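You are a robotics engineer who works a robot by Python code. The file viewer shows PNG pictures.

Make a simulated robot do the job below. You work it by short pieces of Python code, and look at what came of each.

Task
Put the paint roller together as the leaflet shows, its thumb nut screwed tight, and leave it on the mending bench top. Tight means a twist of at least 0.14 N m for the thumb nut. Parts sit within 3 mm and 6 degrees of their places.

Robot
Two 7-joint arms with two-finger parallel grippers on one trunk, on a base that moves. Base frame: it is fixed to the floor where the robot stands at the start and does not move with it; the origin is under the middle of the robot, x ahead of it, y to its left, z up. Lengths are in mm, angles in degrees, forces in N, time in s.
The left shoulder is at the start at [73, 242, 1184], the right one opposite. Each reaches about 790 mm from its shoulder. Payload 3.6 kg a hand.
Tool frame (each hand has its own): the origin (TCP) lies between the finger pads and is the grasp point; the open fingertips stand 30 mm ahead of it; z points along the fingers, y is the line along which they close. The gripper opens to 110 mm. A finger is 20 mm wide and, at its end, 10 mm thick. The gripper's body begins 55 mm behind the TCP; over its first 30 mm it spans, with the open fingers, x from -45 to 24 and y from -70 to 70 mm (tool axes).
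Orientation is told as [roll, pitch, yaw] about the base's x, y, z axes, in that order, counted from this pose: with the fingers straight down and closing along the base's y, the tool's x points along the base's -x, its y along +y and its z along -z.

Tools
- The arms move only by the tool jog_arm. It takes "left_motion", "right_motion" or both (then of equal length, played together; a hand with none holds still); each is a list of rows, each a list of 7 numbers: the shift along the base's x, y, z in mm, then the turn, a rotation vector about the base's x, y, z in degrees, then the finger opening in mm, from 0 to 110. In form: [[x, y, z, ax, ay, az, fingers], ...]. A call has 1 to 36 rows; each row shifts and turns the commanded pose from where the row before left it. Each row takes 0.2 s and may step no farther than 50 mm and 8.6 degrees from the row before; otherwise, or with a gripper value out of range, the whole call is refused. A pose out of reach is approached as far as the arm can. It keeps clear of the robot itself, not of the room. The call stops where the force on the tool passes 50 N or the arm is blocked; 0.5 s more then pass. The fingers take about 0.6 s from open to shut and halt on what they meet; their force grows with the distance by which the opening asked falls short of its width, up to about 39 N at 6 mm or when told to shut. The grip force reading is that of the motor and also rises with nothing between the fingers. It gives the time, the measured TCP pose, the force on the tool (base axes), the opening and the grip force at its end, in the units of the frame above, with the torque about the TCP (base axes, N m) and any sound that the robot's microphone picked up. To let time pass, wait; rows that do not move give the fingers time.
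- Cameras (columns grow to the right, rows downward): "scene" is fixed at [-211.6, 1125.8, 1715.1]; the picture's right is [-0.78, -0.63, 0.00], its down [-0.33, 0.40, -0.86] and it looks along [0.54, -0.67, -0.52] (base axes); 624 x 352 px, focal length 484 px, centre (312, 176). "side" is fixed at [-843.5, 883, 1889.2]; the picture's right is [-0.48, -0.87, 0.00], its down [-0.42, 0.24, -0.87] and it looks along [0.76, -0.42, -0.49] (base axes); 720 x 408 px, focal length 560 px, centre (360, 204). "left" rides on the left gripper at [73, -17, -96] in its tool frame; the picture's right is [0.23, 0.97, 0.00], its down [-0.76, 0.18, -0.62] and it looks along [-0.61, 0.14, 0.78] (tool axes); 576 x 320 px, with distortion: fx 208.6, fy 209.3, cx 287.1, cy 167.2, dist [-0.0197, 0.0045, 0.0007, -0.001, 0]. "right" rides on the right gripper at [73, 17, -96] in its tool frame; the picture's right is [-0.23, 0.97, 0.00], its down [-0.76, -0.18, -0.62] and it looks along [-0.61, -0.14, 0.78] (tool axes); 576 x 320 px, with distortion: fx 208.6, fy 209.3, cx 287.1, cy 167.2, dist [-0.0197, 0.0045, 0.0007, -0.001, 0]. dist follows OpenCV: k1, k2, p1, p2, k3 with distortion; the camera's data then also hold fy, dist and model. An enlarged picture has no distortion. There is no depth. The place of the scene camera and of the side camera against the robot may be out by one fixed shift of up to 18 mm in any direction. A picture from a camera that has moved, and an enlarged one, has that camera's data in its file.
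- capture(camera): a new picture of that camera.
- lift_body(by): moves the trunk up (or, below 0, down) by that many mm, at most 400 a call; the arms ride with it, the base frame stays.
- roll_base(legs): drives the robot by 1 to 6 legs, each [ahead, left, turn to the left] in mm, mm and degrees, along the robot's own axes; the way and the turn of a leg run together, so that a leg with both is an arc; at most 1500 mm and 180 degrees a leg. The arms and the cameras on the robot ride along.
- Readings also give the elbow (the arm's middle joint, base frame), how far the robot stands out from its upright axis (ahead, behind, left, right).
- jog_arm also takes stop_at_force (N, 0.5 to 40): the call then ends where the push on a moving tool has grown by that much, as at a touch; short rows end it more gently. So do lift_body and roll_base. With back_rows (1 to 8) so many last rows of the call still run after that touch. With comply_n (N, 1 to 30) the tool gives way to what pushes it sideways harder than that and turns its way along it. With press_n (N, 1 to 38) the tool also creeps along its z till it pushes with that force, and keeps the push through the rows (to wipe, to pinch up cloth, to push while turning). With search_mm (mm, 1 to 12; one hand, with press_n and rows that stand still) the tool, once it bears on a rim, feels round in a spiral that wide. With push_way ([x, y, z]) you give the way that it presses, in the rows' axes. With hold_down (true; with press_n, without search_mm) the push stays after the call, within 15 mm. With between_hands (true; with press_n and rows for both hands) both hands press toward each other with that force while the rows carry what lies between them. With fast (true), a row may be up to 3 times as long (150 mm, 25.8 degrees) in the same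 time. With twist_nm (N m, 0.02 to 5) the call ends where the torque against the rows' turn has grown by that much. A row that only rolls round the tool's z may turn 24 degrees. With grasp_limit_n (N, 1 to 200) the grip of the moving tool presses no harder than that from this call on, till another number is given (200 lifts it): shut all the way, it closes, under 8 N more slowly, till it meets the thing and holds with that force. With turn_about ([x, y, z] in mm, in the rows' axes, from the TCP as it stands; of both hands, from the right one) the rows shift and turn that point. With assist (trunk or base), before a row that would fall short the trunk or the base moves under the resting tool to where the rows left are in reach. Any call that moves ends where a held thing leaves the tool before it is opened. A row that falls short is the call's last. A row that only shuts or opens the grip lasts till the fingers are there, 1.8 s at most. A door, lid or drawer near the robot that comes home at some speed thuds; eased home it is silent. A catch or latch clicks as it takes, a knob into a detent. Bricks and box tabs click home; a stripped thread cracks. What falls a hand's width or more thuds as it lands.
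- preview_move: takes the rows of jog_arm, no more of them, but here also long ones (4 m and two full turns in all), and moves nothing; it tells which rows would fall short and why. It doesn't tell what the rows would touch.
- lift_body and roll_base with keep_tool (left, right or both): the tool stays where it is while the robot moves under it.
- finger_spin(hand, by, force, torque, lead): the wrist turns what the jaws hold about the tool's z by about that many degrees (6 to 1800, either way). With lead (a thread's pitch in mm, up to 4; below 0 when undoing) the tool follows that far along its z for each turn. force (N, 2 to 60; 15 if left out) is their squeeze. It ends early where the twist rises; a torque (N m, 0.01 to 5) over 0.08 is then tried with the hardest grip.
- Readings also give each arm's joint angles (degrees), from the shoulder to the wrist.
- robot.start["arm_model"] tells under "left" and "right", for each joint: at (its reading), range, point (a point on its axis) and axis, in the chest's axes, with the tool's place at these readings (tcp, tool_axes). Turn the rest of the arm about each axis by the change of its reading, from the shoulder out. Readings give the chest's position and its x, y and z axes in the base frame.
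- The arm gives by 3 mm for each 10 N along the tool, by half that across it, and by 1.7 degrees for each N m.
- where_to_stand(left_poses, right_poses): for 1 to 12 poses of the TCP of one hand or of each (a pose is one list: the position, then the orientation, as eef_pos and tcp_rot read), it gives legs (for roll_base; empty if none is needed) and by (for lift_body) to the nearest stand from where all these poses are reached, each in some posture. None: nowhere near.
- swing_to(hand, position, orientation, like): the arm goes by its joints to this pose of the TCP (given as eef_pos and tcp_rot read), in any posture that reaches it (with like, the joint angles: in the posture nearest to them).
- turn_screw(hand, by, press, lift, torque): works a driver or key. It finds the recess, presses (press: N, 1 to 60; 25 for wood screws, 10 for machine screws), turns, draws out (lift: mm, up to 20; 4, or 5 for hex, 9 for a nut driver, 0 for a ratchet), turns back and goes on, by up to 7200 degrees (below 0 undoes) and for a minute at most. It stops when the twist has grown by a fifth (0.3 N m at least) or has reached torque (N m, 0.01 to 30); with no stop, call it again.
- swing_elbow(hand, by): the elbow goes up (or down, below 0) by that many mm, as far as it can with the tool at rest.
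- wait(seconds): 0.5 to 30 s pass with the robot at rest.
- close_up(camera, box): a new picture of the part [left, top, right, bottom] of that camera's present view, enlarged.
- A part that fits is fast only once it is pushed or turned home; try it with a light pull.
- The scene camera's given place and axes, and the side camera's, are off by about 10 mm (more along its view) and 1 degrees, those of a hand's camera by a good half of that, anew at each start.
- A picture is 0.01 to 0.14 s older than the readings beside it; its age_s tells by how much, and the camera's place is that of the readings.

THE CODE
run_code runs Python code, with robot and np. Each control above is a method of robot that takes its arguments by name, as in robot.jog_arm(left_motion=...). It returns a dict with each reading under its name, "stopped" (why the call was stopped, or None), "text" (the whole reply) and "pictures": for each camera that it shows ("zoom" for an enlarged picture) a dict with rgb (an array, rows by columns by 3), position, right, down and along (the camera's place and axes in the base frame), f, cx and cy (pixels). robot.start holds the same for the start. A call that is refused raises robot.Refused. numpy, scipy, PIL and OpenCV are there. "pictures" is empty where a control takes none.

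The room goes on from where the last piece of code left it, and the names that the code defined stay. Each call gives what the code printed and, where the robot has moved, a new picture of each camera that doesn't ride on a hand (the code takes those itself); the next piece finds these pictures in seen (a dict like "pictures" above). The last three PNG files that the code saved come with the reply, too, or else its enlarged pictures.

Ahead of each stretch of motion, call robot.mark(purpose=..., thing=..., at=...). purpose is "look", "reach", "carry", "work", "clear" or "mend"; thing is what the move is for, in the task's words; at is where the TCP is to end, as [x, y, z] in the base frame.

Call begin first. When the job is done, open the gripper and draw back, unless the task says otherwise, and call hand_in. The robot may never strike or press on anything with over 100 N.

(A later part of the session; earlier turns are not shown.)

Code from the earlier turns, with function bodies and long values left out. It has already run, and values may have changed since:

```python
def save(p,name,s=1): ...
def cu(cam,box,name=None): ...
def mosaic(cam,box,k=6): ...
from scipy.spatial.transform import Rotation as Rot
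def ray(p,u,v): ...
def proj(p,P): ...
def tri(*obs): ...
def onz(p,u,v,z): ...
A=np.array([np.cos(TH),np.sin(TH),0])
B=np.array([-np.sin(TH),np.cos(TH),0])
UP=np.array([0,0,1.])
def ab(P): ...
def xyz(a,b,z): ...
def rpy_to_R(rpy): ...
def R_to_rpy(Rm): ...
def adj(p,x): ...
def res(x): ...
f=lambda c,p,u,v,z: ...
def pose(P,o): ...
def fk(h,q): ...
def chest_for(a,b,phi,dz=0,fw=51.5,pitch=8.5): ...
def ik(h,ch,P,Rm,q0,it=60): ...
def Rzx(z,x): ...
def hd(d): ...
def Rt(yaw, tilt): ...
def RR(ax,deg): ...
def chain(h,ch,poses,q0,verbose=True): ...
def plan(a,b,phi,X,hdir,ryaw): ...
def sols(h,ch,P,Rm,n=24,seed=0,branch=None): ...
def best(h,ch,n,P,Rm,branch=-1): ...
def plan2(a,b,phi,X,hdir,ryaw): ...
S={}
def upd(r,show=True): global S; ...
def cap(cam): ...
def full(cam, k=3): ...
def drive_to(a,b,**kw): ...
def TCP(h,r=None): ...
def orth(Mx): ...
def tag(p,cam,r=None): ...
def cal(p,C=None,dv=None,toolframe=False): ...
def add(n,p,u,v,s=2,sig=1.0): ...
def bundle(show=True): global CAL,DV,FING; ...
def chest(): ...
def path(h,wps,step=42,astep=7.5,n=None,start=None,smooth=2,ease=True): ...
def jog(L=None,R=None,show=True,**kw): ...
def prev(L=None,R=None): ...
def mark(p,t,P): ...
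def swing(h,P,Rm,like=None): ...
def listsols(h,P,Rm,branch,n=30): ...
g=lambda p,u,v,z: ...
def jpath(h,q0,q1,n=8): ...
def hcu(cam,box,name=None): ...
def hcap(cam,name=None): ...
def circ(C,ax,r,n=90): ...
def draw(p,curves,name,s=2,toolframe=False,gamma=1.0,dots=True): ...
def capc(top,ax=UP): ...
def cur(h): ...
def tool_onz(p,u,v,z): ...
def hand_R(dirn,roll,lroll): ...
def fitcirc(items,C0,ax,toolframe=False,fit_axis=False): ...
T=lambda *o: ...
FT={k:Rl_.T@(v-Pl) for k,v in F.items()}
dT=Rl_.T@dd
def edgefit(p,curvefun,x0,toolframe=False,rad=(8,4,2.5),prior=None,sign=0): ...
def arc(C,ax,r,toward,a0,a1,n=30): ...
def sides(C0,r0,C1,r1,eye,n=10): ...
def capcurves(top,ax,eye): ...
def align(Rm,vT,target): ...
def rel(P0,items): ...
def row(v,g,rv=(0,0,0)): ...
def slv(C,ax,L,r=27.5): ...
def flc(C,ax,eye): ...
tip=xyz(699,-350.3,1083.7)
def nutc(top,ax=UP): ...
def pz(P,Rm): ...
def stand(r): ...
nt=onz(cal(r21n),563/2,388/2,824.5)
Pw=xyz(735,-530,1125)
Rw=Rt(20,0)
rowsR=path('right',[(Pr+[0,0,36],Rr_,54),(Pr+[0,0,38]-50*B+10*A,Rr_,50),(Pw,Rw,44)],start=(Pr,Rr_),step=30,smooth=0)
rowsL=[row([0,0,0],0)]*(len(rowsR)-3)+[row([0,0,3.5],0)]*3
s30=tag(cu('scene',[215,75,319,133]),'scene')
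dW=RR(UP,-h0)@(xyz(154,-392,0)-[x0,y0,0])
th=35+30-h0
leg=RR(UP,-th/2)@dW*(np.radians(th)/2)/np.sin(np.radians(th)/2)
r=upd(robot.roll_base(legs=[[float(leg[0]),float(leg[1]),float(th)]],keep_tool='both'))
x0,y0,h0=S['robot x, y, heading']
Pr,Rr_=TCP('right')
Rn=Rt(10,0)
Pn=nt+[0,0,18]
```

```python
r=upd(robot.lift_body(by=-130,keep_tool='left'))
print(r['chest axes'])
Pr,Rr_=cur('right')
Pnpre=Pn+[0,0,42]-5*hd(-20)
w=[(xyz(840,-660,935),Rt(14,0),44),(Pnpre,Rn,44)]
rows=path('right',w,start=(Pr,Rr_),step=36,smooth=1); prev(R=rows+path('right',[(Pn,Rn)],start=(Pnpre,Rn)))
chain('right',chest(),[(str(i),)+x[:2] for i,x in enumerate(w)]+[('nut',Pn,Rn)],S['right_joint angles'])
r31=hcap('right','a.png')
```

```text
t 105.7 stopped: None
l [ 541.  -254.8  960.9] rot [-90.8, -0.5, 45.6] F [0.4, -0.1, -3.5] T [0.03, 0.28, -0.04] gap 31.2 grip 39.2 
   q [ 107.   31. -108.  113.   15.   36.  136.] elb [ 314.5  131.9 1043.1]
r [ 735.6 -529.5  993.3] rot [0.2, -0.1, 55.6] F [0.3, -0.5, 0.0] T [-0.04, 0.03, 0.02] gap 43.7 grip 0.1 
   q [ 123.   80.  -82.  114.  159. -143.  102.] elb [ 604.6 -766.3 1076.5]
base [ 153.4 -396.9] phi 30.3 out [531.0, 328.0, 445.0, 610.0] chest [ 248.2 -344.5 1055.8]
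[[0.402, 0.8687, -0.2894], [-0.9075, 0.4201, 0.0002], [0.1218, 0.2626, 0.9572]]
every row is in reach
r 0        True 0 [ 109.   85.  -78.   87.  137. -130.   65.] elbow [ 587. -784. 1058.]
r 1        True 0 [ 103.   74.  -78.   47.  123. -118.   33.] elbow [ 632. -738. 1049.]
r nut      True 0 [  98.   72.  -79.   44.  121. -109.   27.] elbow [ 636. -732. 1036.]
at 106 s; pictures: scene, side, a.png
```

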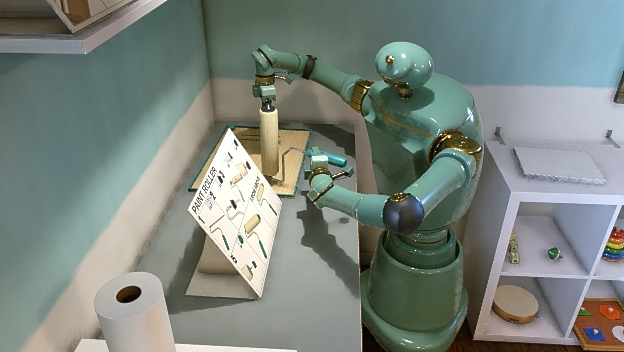

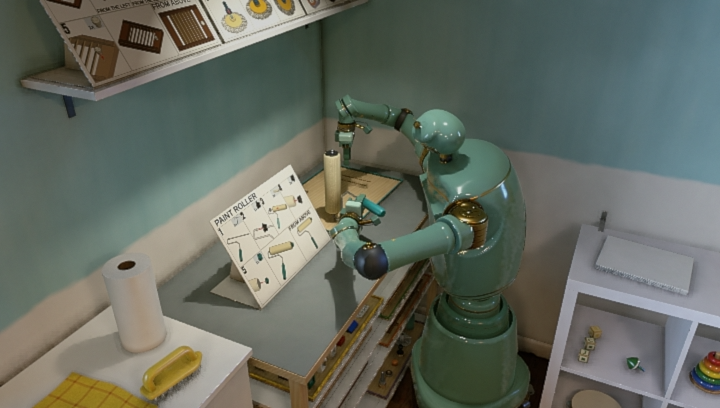

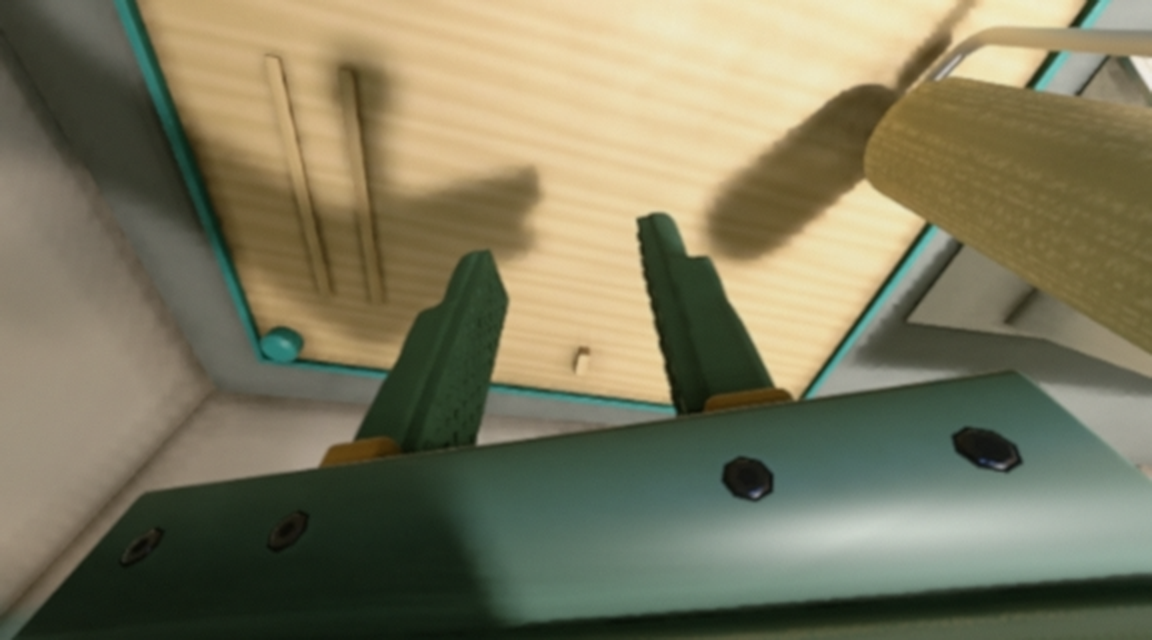

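```python
w=[(xyz(860,-660,930),Rt(14,0),44),(Pnpre,Rn,42)]
mark('reach','thumb nut',Pn)
r=jog(R=path('right',w,start=(Pr,Rr_),step=36,smooth=1))
r32=hcu('right',[214,75,358,155]); draw(r32,[circ(nt,UP,10),circ(nt-4*UP,UP,14),circ(nt-18*UP,UP,14)],'a.png',gamma=0.7)
s32=tag(cu('scene',[200,95,304,153]),'scene'); save(s32,'b.png',2)
```

```text
t 108.2 stopped: None
l [ 541.  -254.8  960.5] rot [-90.8, -0.5, 45.6] F [0.7, -0.4, -2.9] T [0.02, 0.27, -0.03] gap 31.2 grip 38.8 
   q [ 107.   31. -108.  113.   14.   36.  136.] elb [ 314.5  131.9 1043.1]
r [ 919.5 -748.7  885.3] rot [0.0, 0.1, 45.0] F [0.2, -0.1, 0.2] T [-0.02, 0.01, -0.01] gap 42.5 grip 0.1 
   q [ 102.   73.  -76.   46.  122. -119.   33.] elb [ 631.1 -732.5 1048.2]
base [ 153.4 -396.9] phi 30.3 out [532.0, 328.0, 445.0, 750.0] chest [ 248.1 -344.6 1055.7]
right joints allow a turn about the tool's z of: [140.0, -210.0]
at 108 s; pictures: scene, side, a.png, b.png
```

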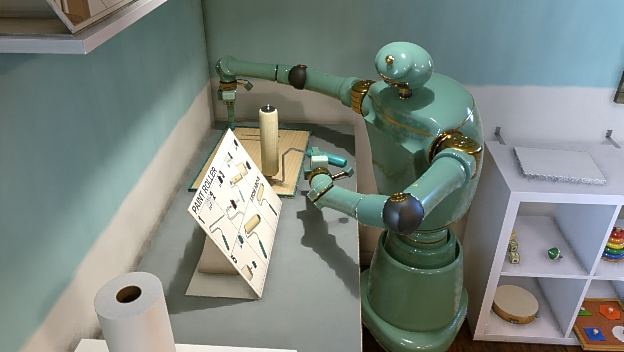

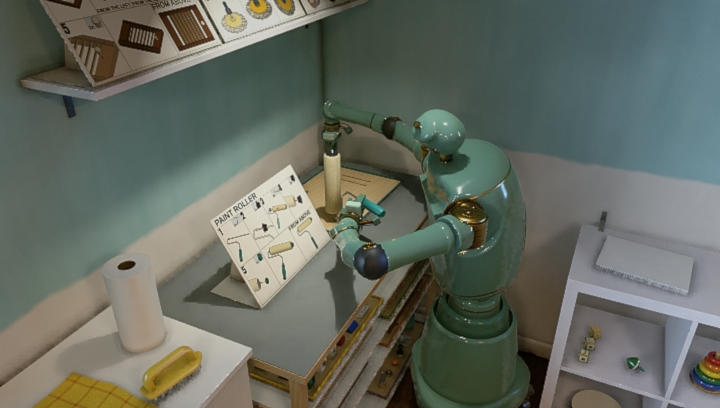

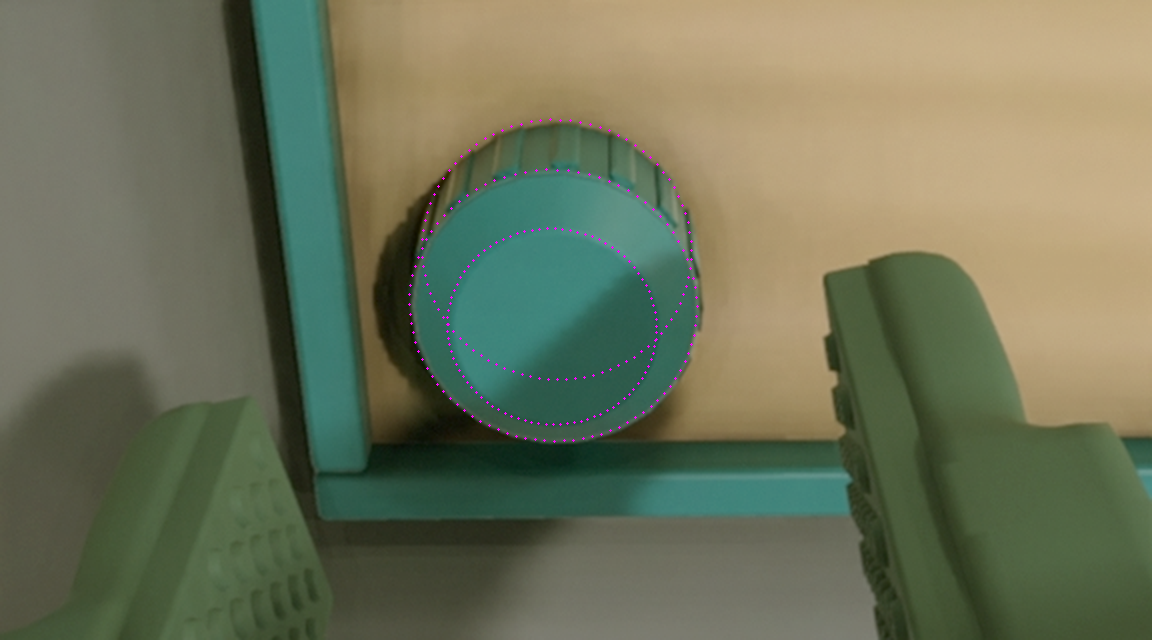

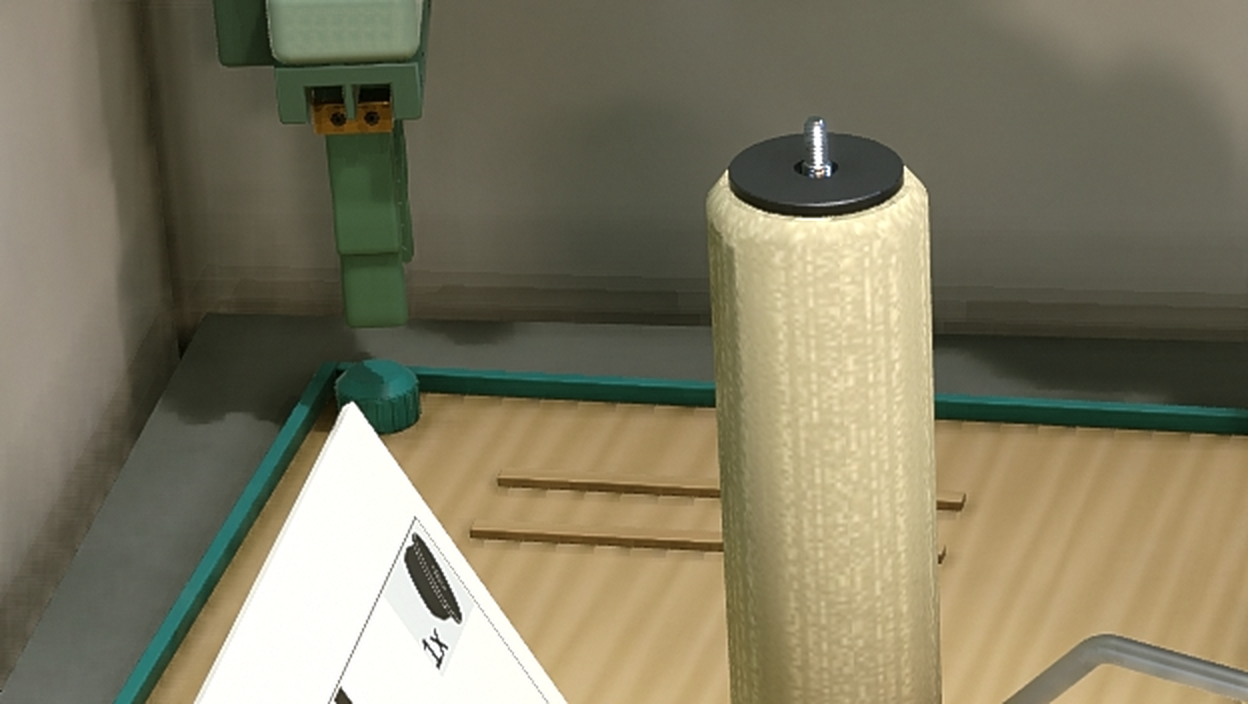

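```python
eye=cal(r32)['position']
def nutcv(top,ax,eye):
    ax=np.array(ax,float); return [arc(top-4*ax,ax,13.9,eye,100,260,40),arc(top-4*ax,ax,13.9,eye,-60,60),arc(top,ax,10,eye,-180,180)]
x,e,n=edgefit(r32,lambda x:nutcv(x,UP,eye),nt,rad=(3,2),prior=lambda x:[(x[2]-824.5)*3]); print(ab(x),e,n); ntv=x
st0=cur('right'); Pn=np.array([x[0],x[1],845.0])
r=jog(R=path('right',[(Pn+[0,0,7],Rn,40)],start=st0,step=18),show=False)
r=jog(R=[[0,0,-3.5,0,0,0,40]]*2,stop_at_force=3)
r33=hcu('right',[214,90,358,170]); draw(r33,[circ(ntv,UP,10),circ(ntv-4*UP,UP,14),circ(ntv-18*UP,UP,14)],'a.png',gamma=0.7)
```

```text
[ 924.1 -750.8  826.6] 0.42 90
t 110.0 stopped: None
l [ 541.  -254.8  960.5] rot [-90.8, -0.5, 45.6] F [-0.1, 0.8, -4.1] T [0.03, 0.22, 0.03] gap 31.2 grip 39.6 
   q [ 107.   31. -108.  113.   14.   36.  136.] elb [ 314.5  131.9 1043.1]
r [ 923.4 -750.8  845.9] rot [-0.1, 0.0, 44.9] F [-1.0, -0.2, -0.6] T [-0.03, -0.01, 0.0] gap 40.5 grip 0.0 
   q [  96.   72.  -76.   44.  120. -111.   28.] elb [ 633.2 -730.6 1032.2]
base [ 153.4 -396.9] phi 30.3 out [534.0, 328.0, 445.0, 753.0] chest [ 248.1 -344.6 1055.7]
right joints allow a turn about the tool's z of: [140.0, -200.0]
at 110 s; pictures: scene, side, a.png
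```

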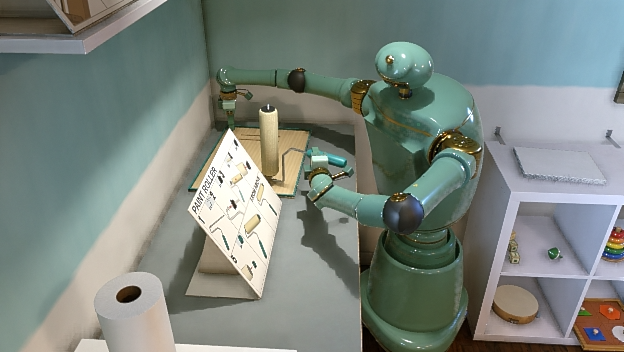

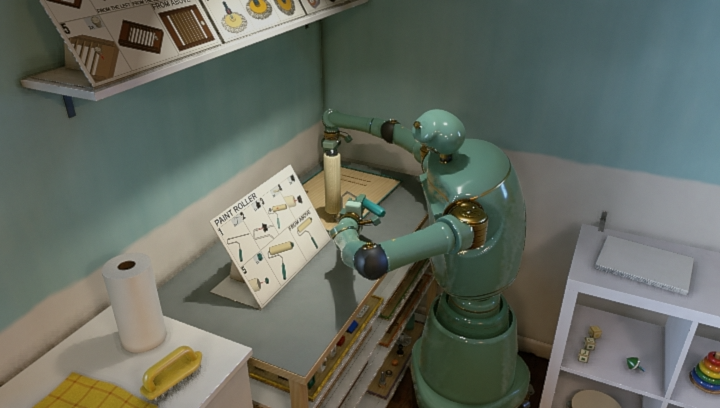

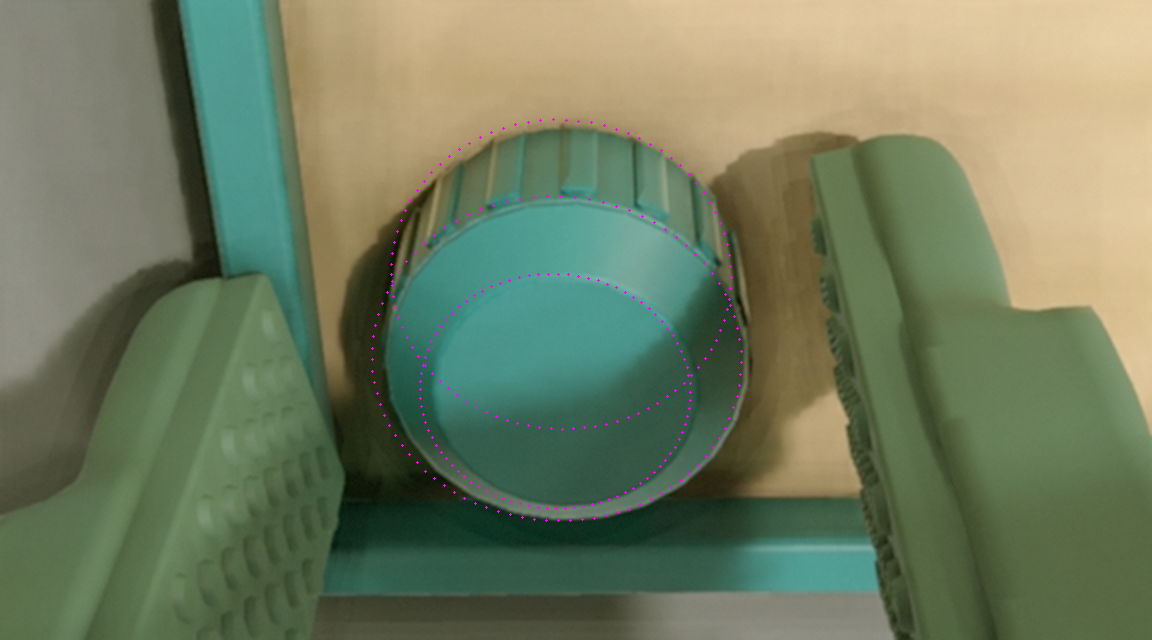

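```python
r=jog(R=[row([0,0,-1.6]+0.5*A,38)],stop_at_force=2.5,show=False); print(r['stopped'],r['right_contact_force'])
r=jog(R=[[0,0,0,0,0,0,0]],grasp_limit_n=25)
r34=hcu('right',[214,90,358,170]); eyeT=cal(r34,toolframe=True)['position']; Pr,Rr_=cur('right'); upT=Rr_.T@UP
print(Rr_.T@(nt-Pr))
x,e,n=edgefit(r34,lambda x:nutcv(x,upT,eyeT),[0,0,20],toolframe=True,rad=(12,5,3)); print(x,e,n)
draw(r34,[circ(x,upT,10),circ(x-4*upT,upT,13.9),circ(x-18*upT,upT,13.9)],'a.png',gamma=0.7,toolframe=True); nT=x; nax=upT
```

```text
stopped in row 1 (right hand): the force on the tool changed by as much as was asked; the commanded pose now lies on the row's line, as far along as the tool got [0.1, 0.1, -1.0]
t 112.0 stopped: None
l [ 541.  -254.6  960.4] rot [-90.8, -0.5, 45.6] F [0.0, 0.2, -4.3] T [0.03, 0.23, 0.01] gap 31.2 grip 38.9 
   q [ 107.   31. -108.  113.   14.   36.  136.] elb [ 314.5  131.9 1043.1]
r [ 923.4 -750.1  844.3] rot [-0.2, -0.1, 44.9] F [0.1, -0.3, 2.9] T [0.01, -0.01, -0.02] gap 26.8 grip 21.9 
   q [  96.   72.  -75.   44.  120. -110.   28.] elb [ 634.4 -729.3 1038.2]
base [ 153.4 -396.9] phi 30.3 out [534.0, 328.0, 445.0, 753.0] chest [ 248.  -344.6 1055.8]
right joints allow a turn about the tool's z of: [140.0, -200.0]
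[-0.65 -0.8  20.06]
[-0.02  0.13 18.51] 0.62 95
at 112 s; pictures: scene, side, a.png
```

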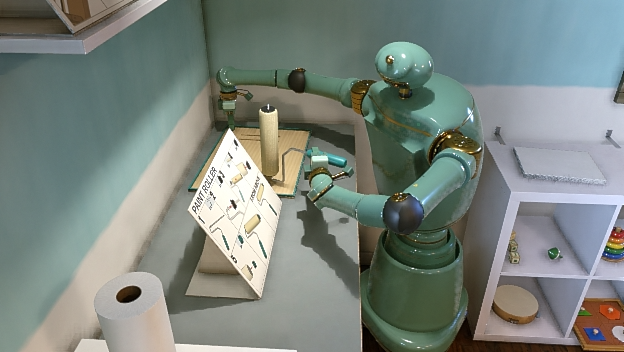

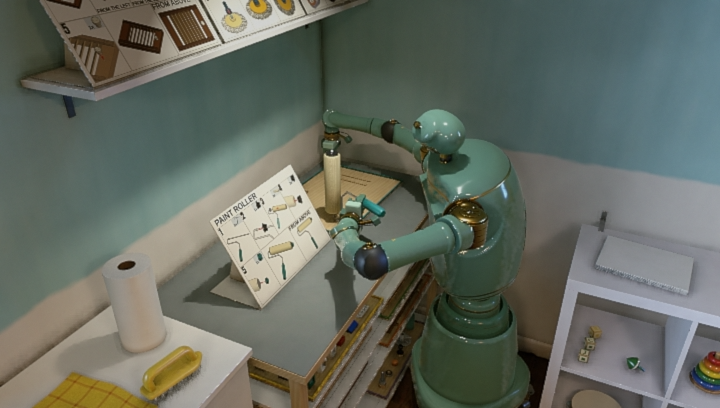

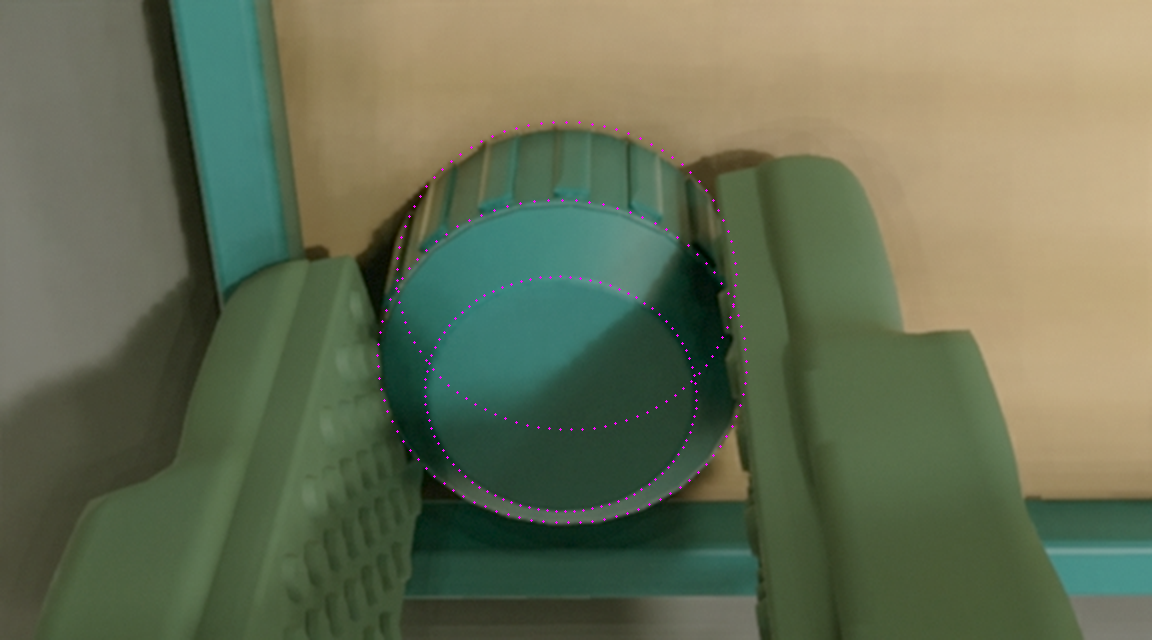

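```python
nT=np.array([-0.3,0.1,19.2])
Pm=xyz(780,-560,990)
w=[(Pr+[0,0,30],Rr_),(xyz(870,-680,930),Rt(40,0)),(Pm,Rt(85,0))]
rows=path('right',w,start=(Pr,Rr_),step=36,astep=8,smooth=1); prev(R=rows)
mark('carry','thumb nut',tip+[0,0,45])
r=jog(R=rows)
r=upd(robot.lift_body(by=150,keep_tool='left'))
r35=hcu('right',[214,90,358,170]); draw(r35,[circ(nT,nax,10),circ(nT-4*nax,nax,13.9),circ(nT-18*nax,nax,13.9)],'a.png',gamma=0.7,toolframe=True)
```

```text
every row is in reach
t 114.8 stopped: None
l [ 540.9 -254.9  960.5] rot [-90.8, -0.5, 45.6] F [0.5, -0.4, -4.1] T [0.04, 0.22, 0.02] gap 31.2 grip 38.9 
   q [ 107.   31. -108.  113.   14.   36.  136.] elb [ 314.5  131.9 1043.1]
r [ 779.  -561.2  988.9] rot [0.5, 0.0, 119.9] F [0.4, 0.0, -0.1] T [0.01, 0.01, 0.0] gap 26.8 grip 21.8 
   q [ 110.   80.  -70.  104.  157. -148.   31.] elb [ 606.4 -764.4 1063.9]
base [ 153.4 -396.9] phi 30.3 out [530.0, 328.0, 445.0, 608.0] chest [ 248.  -344.7 1055.7]
right joints allow a turn about the tool's z of: [150.0, -210.0]
t 117.7 stopped: None
l [ 541.3 -256.2  958.3] rot [-90.8, -0.5, 45.6] F [0.4, 0.6, -3.7] T [0.04, 0.25, -0.03] gap 31.2 grip 39.3 
   q [  82.   20. -115.   83.    4.   58.  121.] elb [ 301.2   62.9 1109.7]
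r [ 780.2 -560.9 1139.2] rot [0.4, 0.2, 120.2] F [-0.1, -0.3, 0.4] T [0.0, 0.02, 0.02] gap 26.8 grip 22.0 
   q [ 107.   71.  -79.   91.  150. -143.   22.] elb [ 588.6 -754.5 1228.8]
base [ 153.4 -396.9] phi 30.3 out [530.0, 328.0, 401.0, 589.0] chest [ 196.8 -372.4 1205.3]
at 118 s; pictures: scene, side, a.png
```

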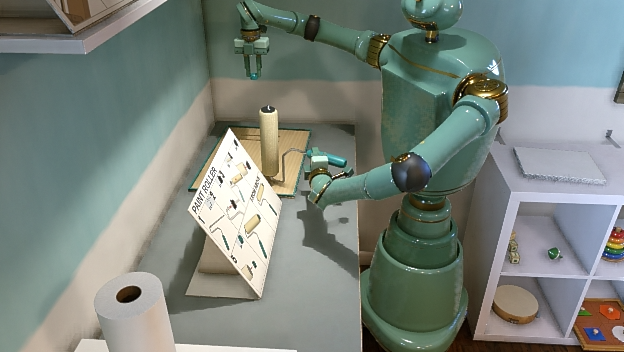

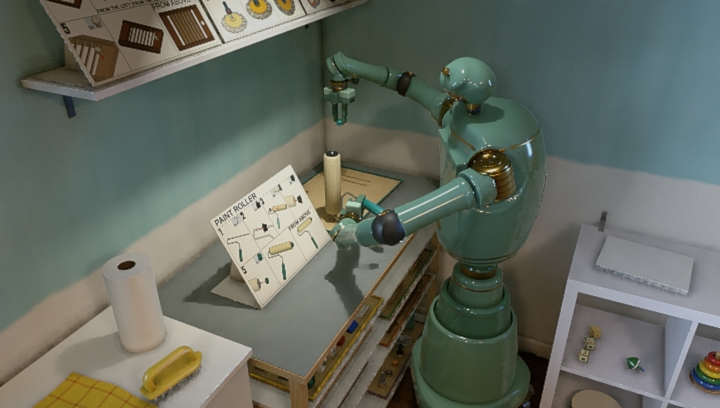

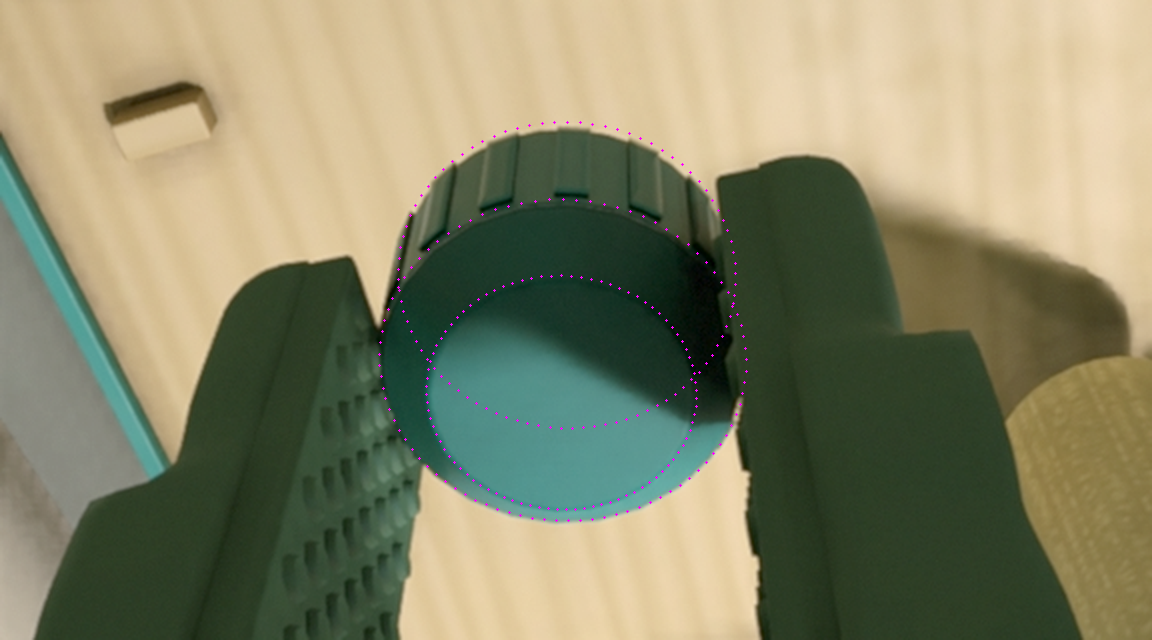

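```python
mark('carry','frame',np.array(S['left_eef_pos'])-[0,0,10])
r=jog(L=[[0,0,-4,0,0,0,0]]+[[0,0,-2,0,0,0,0]]*6,stop_at_force=2.5)
Pl,Rl_=cur('left'); axd=Rl_@dT; print(ab(Pl+Rl_@FT['tip']),axd)
l36=hcu('left',[120,135,228,195],'a.png'); s36=tag(cu('scene',[215,75,319,133]),'scene'); save(s36,'b.png',2)
```

```text
t 119.7 stopped: stopped in row 7 (left hand): the force on the tool changed by as much as was asked; the commanded pose now lies on the row's line, as far along as the tool got
l [ 541.4 -254.6  947.9] rot [-91.1, -0.7, 45.7] F [-0.2, -0.5, -2.9] T [0.04, 0.02, 0.01] gap 31.2 grip 39.2 
   q [  80.   20. -115.   81.    3.   60.  119.] elb [ 296.5   58.3 1103. ]
r [ 780.1 -560.8 1139.5] rot [0.3, 0.1, 120.2] F [0.3, 0.7, 0.2] T [0.0, 0.01, 0.02] gap 26.8 grip 21.7 
   q [ 107.   71.  -79.   91.  150. -143.   22.] elb [ 588.6 -754.5 1228.8]
base [ 153.4 -396.9] phi 30.3 out [529.0, 328.0, 398.0, 589.0] chest [ 196.5 -372.5 1205.4]
left joints allow a turn about the tool's z of: [330.0, -80.0]
stopped in row 7 (left hand): the force on the tool changed by as much as was asked; the commanded pose now lies on the row's line, as far along as the tool got
[ 698.6 -346.2 1085.4] [-0.02  0.01  1.  ]
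at 120 s; pictures: scene, side, a.png, b.png
```

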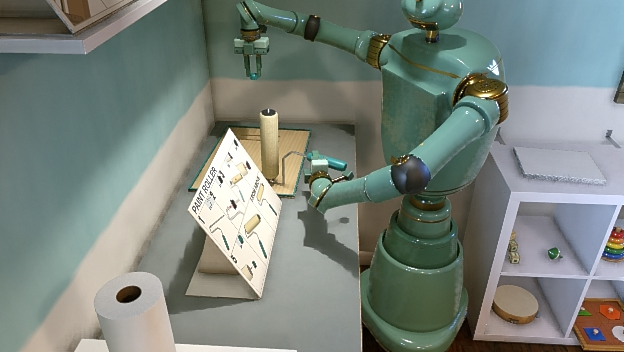

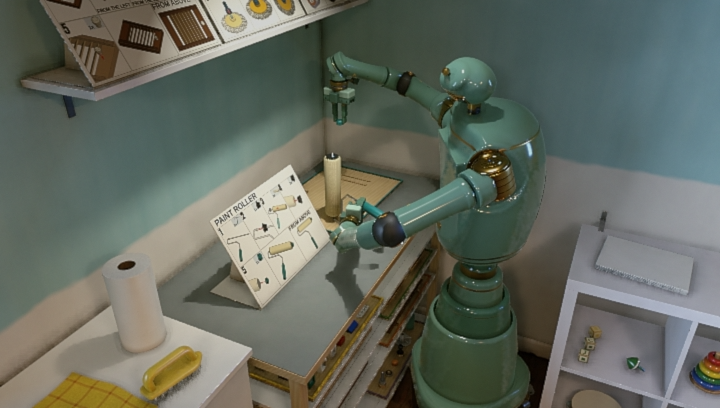

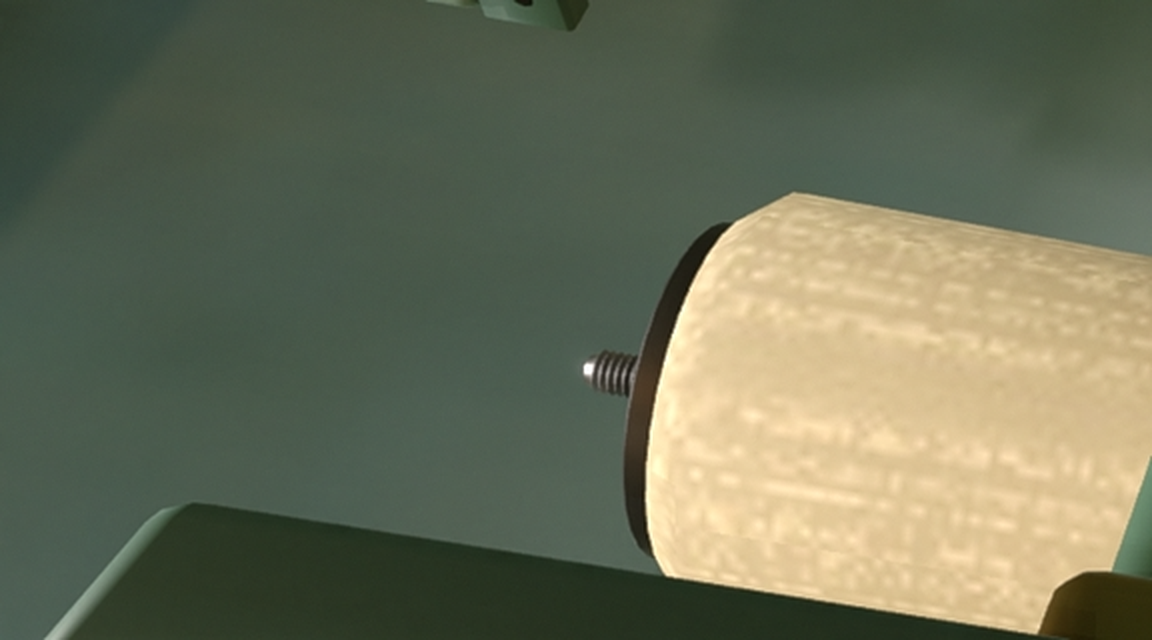

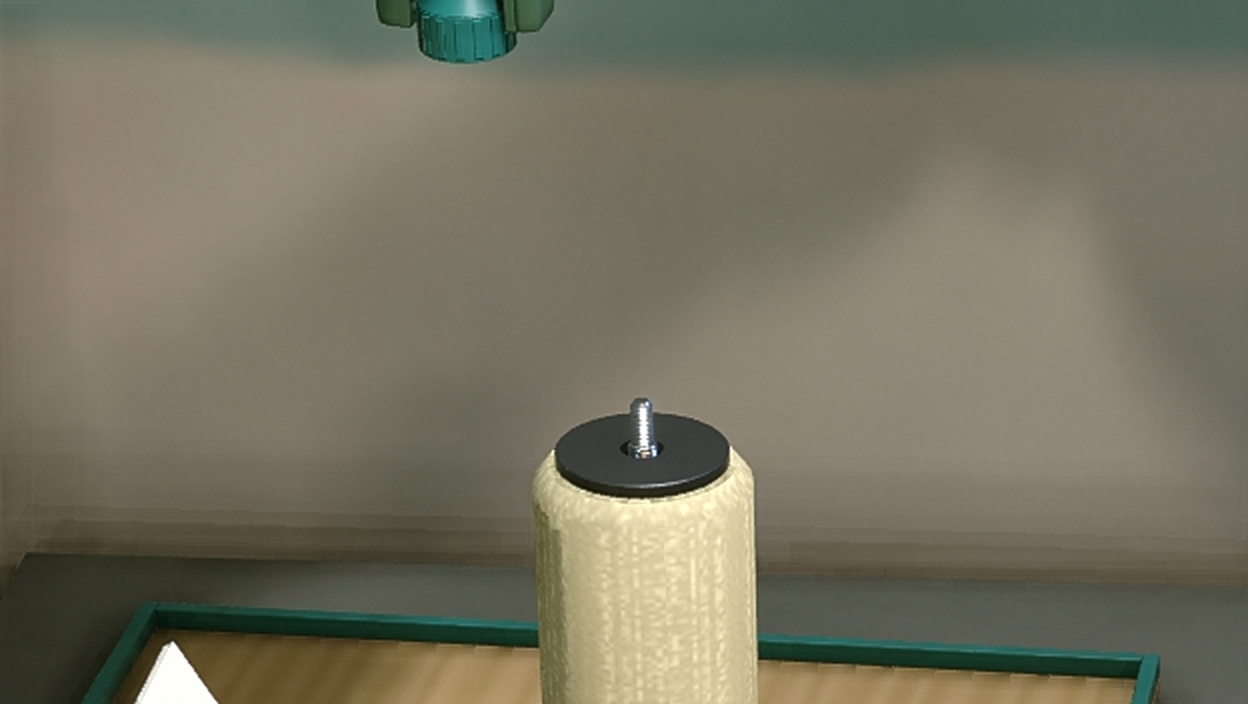

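```python
tipn,e_=tri((cal(l36),584/2,369/2),(cal(s36),641/2,400/2)); print(ab(tipn),e_)
sA=tag(mosaic('scene',[245,100,295,190]),'scene'); sB=tag(mosaic('side',[310,145,356,225]),'side'); lA=hcu('left',[165,130,327,220])
def silh(p,top,ax,t0,t1,r=28.5): return sides(top-t0*ax,r,top-t1*ax,r,cal(p)['position'],n=25)
res_={}
for nm,p,t0,t1 in (('scene',sA,25,240),('side',sB,25,200)):
    q=cal(p); v=tipn-q['position']; nrm=np.cross(v,UP); nrm/=np.linalg.norm(nrm)
    f_=lambda x: silh(p,tipn+x[0]*nrm,(UP+x[1]/100*nrm)/np.linalg.norm(UP+x[1]/100*nrm),t0,t1,x[2])
    x,e,n=edgefit(p,f_,[0,100*axd@nrm,28.5],rad=(6,3,2)); print(nm,x,e,n,'normal',ab(nrm*10),'kinematic',100*axd@nrm); res_[nm]=(nrm,x[1]/100)
    draw(p,f_(x),nm+'.png')
```

```text
[ 696.4 -346.5 1083.9] [0.4, 0.4]
scene [-0.77  1.54 28.93] 0.19 48 normal [-9.9 -1.7  0. ] kinematic 1.312877971928109
side [-1.9   0.52 28.97] 0.21 49 normal [-8.7 -4.9  0. ] kinematic 0.5487565455252876
at 120 s; pictures: scene.png, side.png
```

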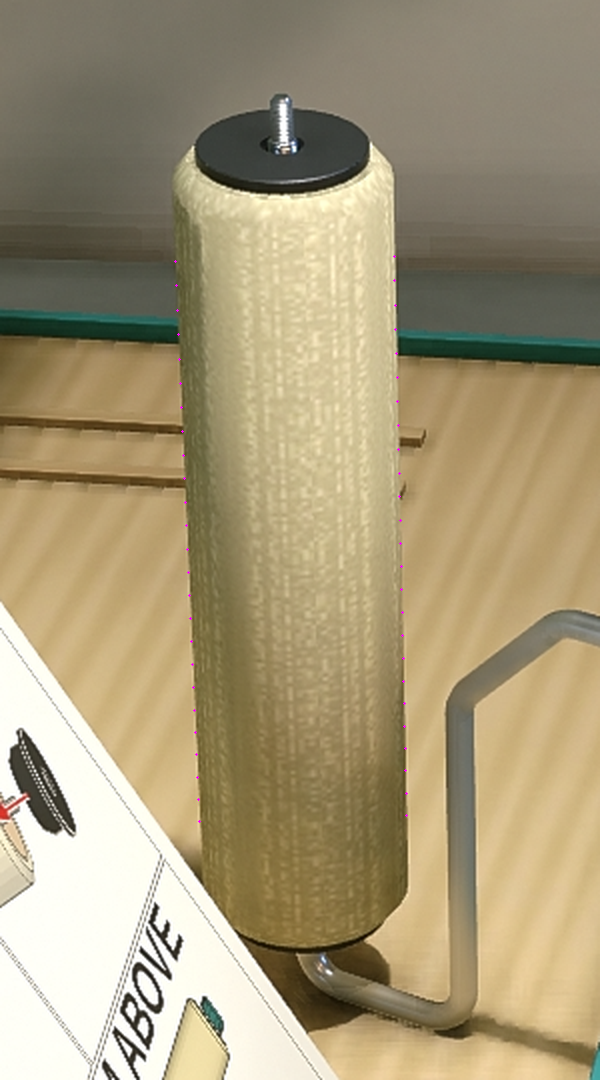

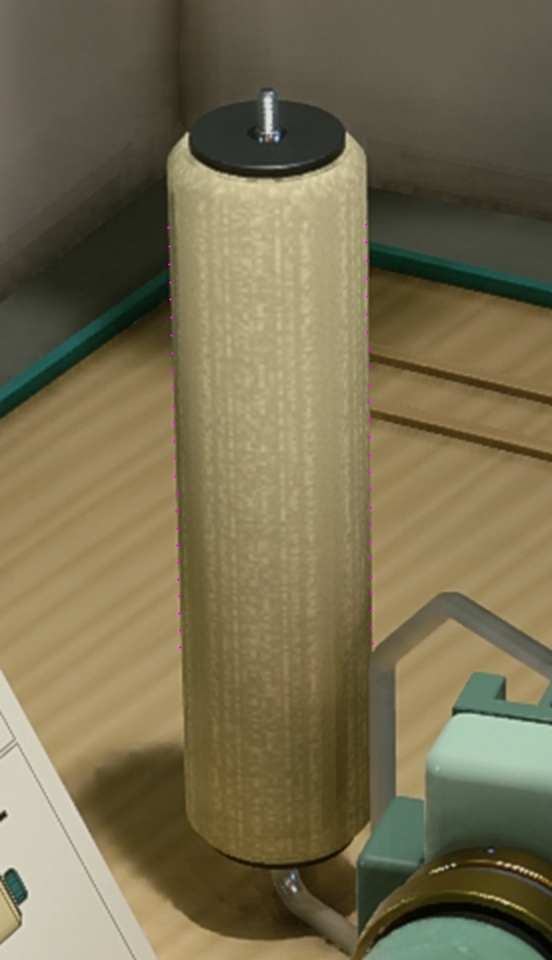

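```python
tip=xyz(697.3,-346.4,1084); Pr,Rr_=cur('right')
zT=np.array([0,0,-1.]); RN=align(Rt(270,0),zT,axd); nbT=np.array([0,0,19.2+17.5]); PN=tip+9*axd-RN@nbT
w=[(xyz(730,-430,1140),Rt(180,0)),(PN+[0,0,4]-10*B,Rt(258,0)),(PN,RN)]
rows=path('right',w,start=(Pr,Rr_),step=36,astep=8.2,smooth=1); print(len(rows)); prev(R=rows)
mark('carry','thumb nut',PN)
r=jog(R=rows)
l37=hcu('left',[115,135,211,188],'a.png'); s37=tag(cu('scene',[215,75,319,133]),'scene'); save(s37,'b.png',2); r37=hcu('right',[214,60,358,170],'c.png')
```

```text
24
every row is in reach
t 125.0 stopped: None
l [ 541.5 -254.   948. ] rot [-91.0, -0.7, 45.7] F [-1.2, 0.2, -3.0] T [0.06, 0.03, -0.01] gap 31.2 grip 38.5 
   q [  80.   20. -115.   81.    3.   60.  119.] elb [ 296.5   58.3 1103. ]
r [ 696.1 -345.2 1128.3] rot [0.6, -0.8, -54.9] F [-0.8, -0.2, -0.7] T [0.01, 0.0, -0.02] gap 26.8 grip 22.1 
   q [ 102.   43.  -75.   97.  148. -139. -131.] elb [ 645.3 -612.9 1229. ]
base [ 153.4 -396.9] phi 30.3 out [569.0, 328.0, 398.0, 506.0] chest [ 196.4 -372.5 1205.5]
right joints allow a turn about the tool's z of: [350.0, -60.0]
at 125 s; pictures: scene, side, a.png, b.png, c.png
```

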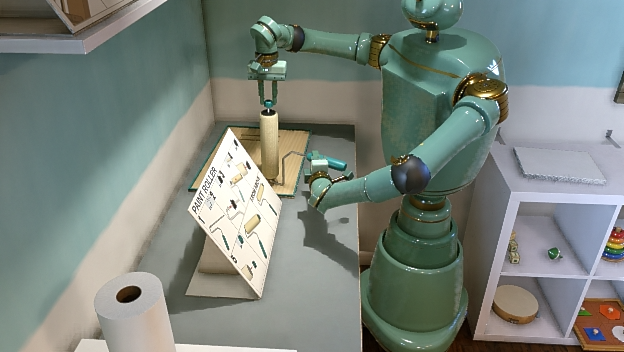

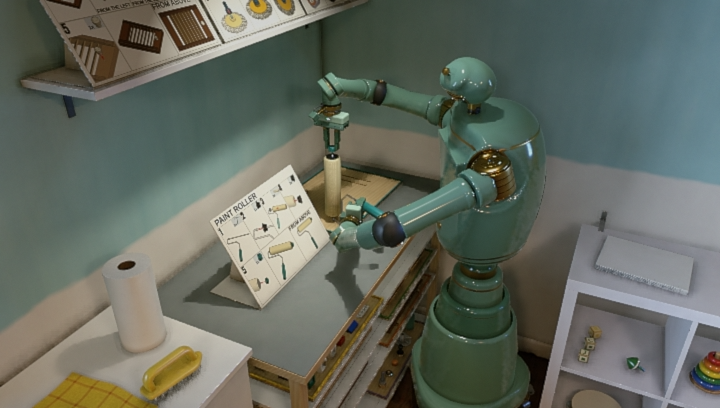

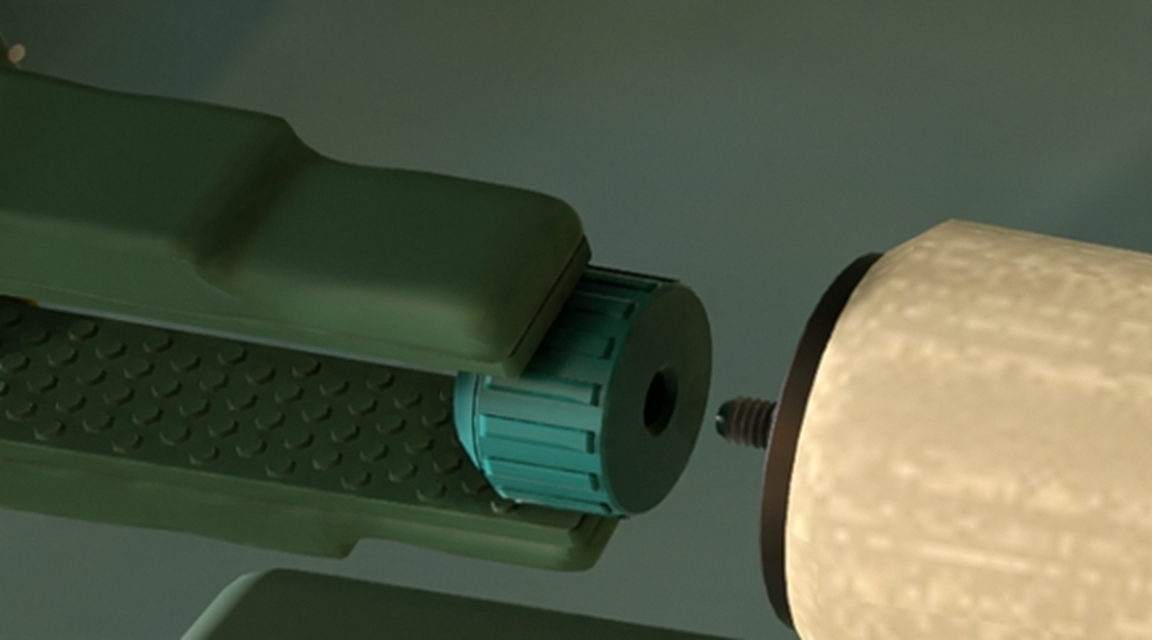

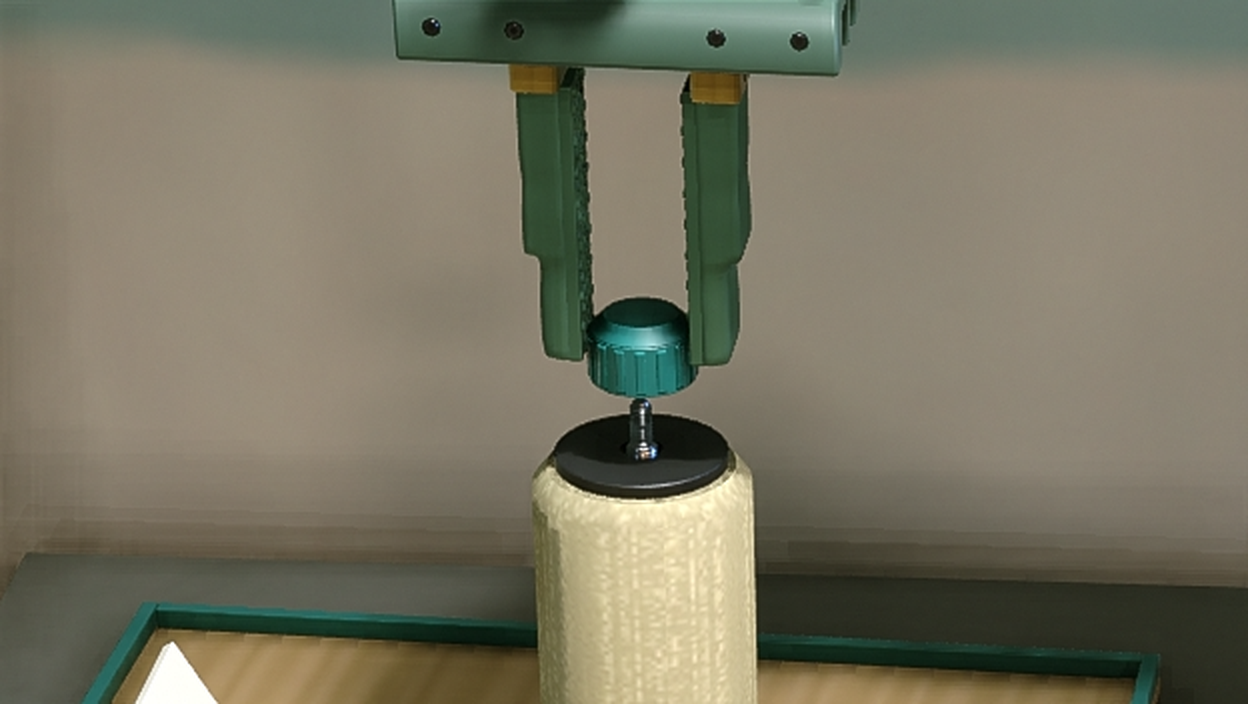

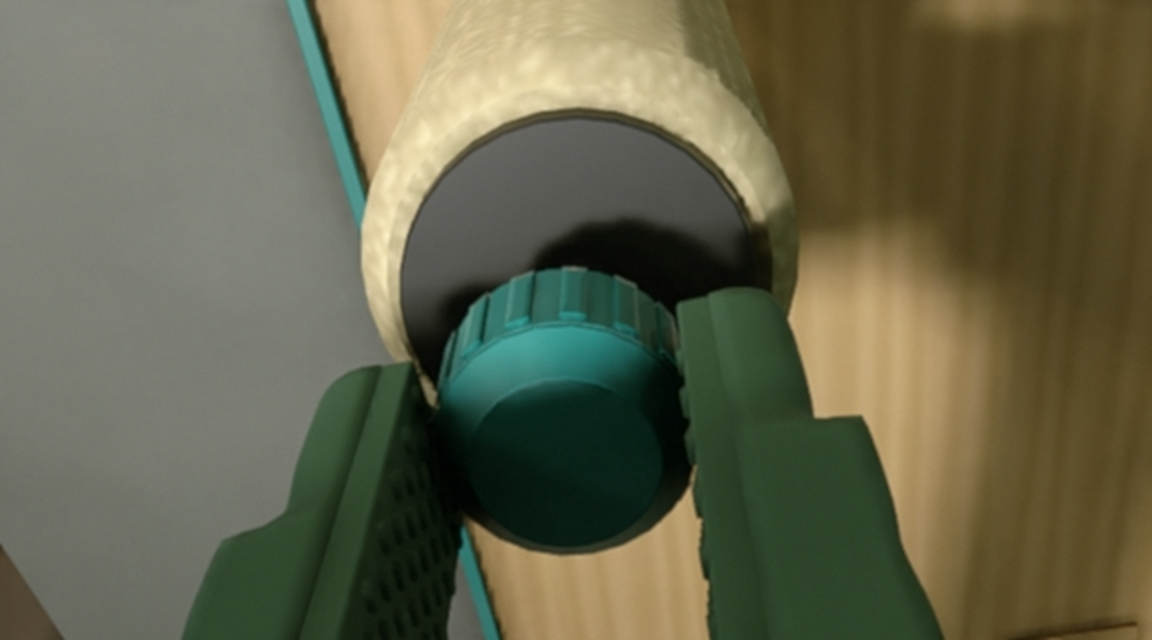

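```python
d,e=rel(tip,[(l37,(719,419),(660,401)),(s37,(641,401),(643,376))]); lat=d-(d@axd)*axd; print(ab(d),e,ab(lat))
mark('work','thumb nut',PN-20*axd)
r=jog(R=[row(-lat-3*axd,0)],show=False)
l38=hcu('left',[115,135,211,188],'a.png'); s38=tag(cu('scene',[215,75,319,133]),'scene'); save(s38,'b.png',2)
```

```text
[-0.8 -0.6  6.8] [ 0.  0.  0. -0.] [-0.7 -0.7  0. ]
at 126 s; pictures: scene, side, a.png, b.png
```

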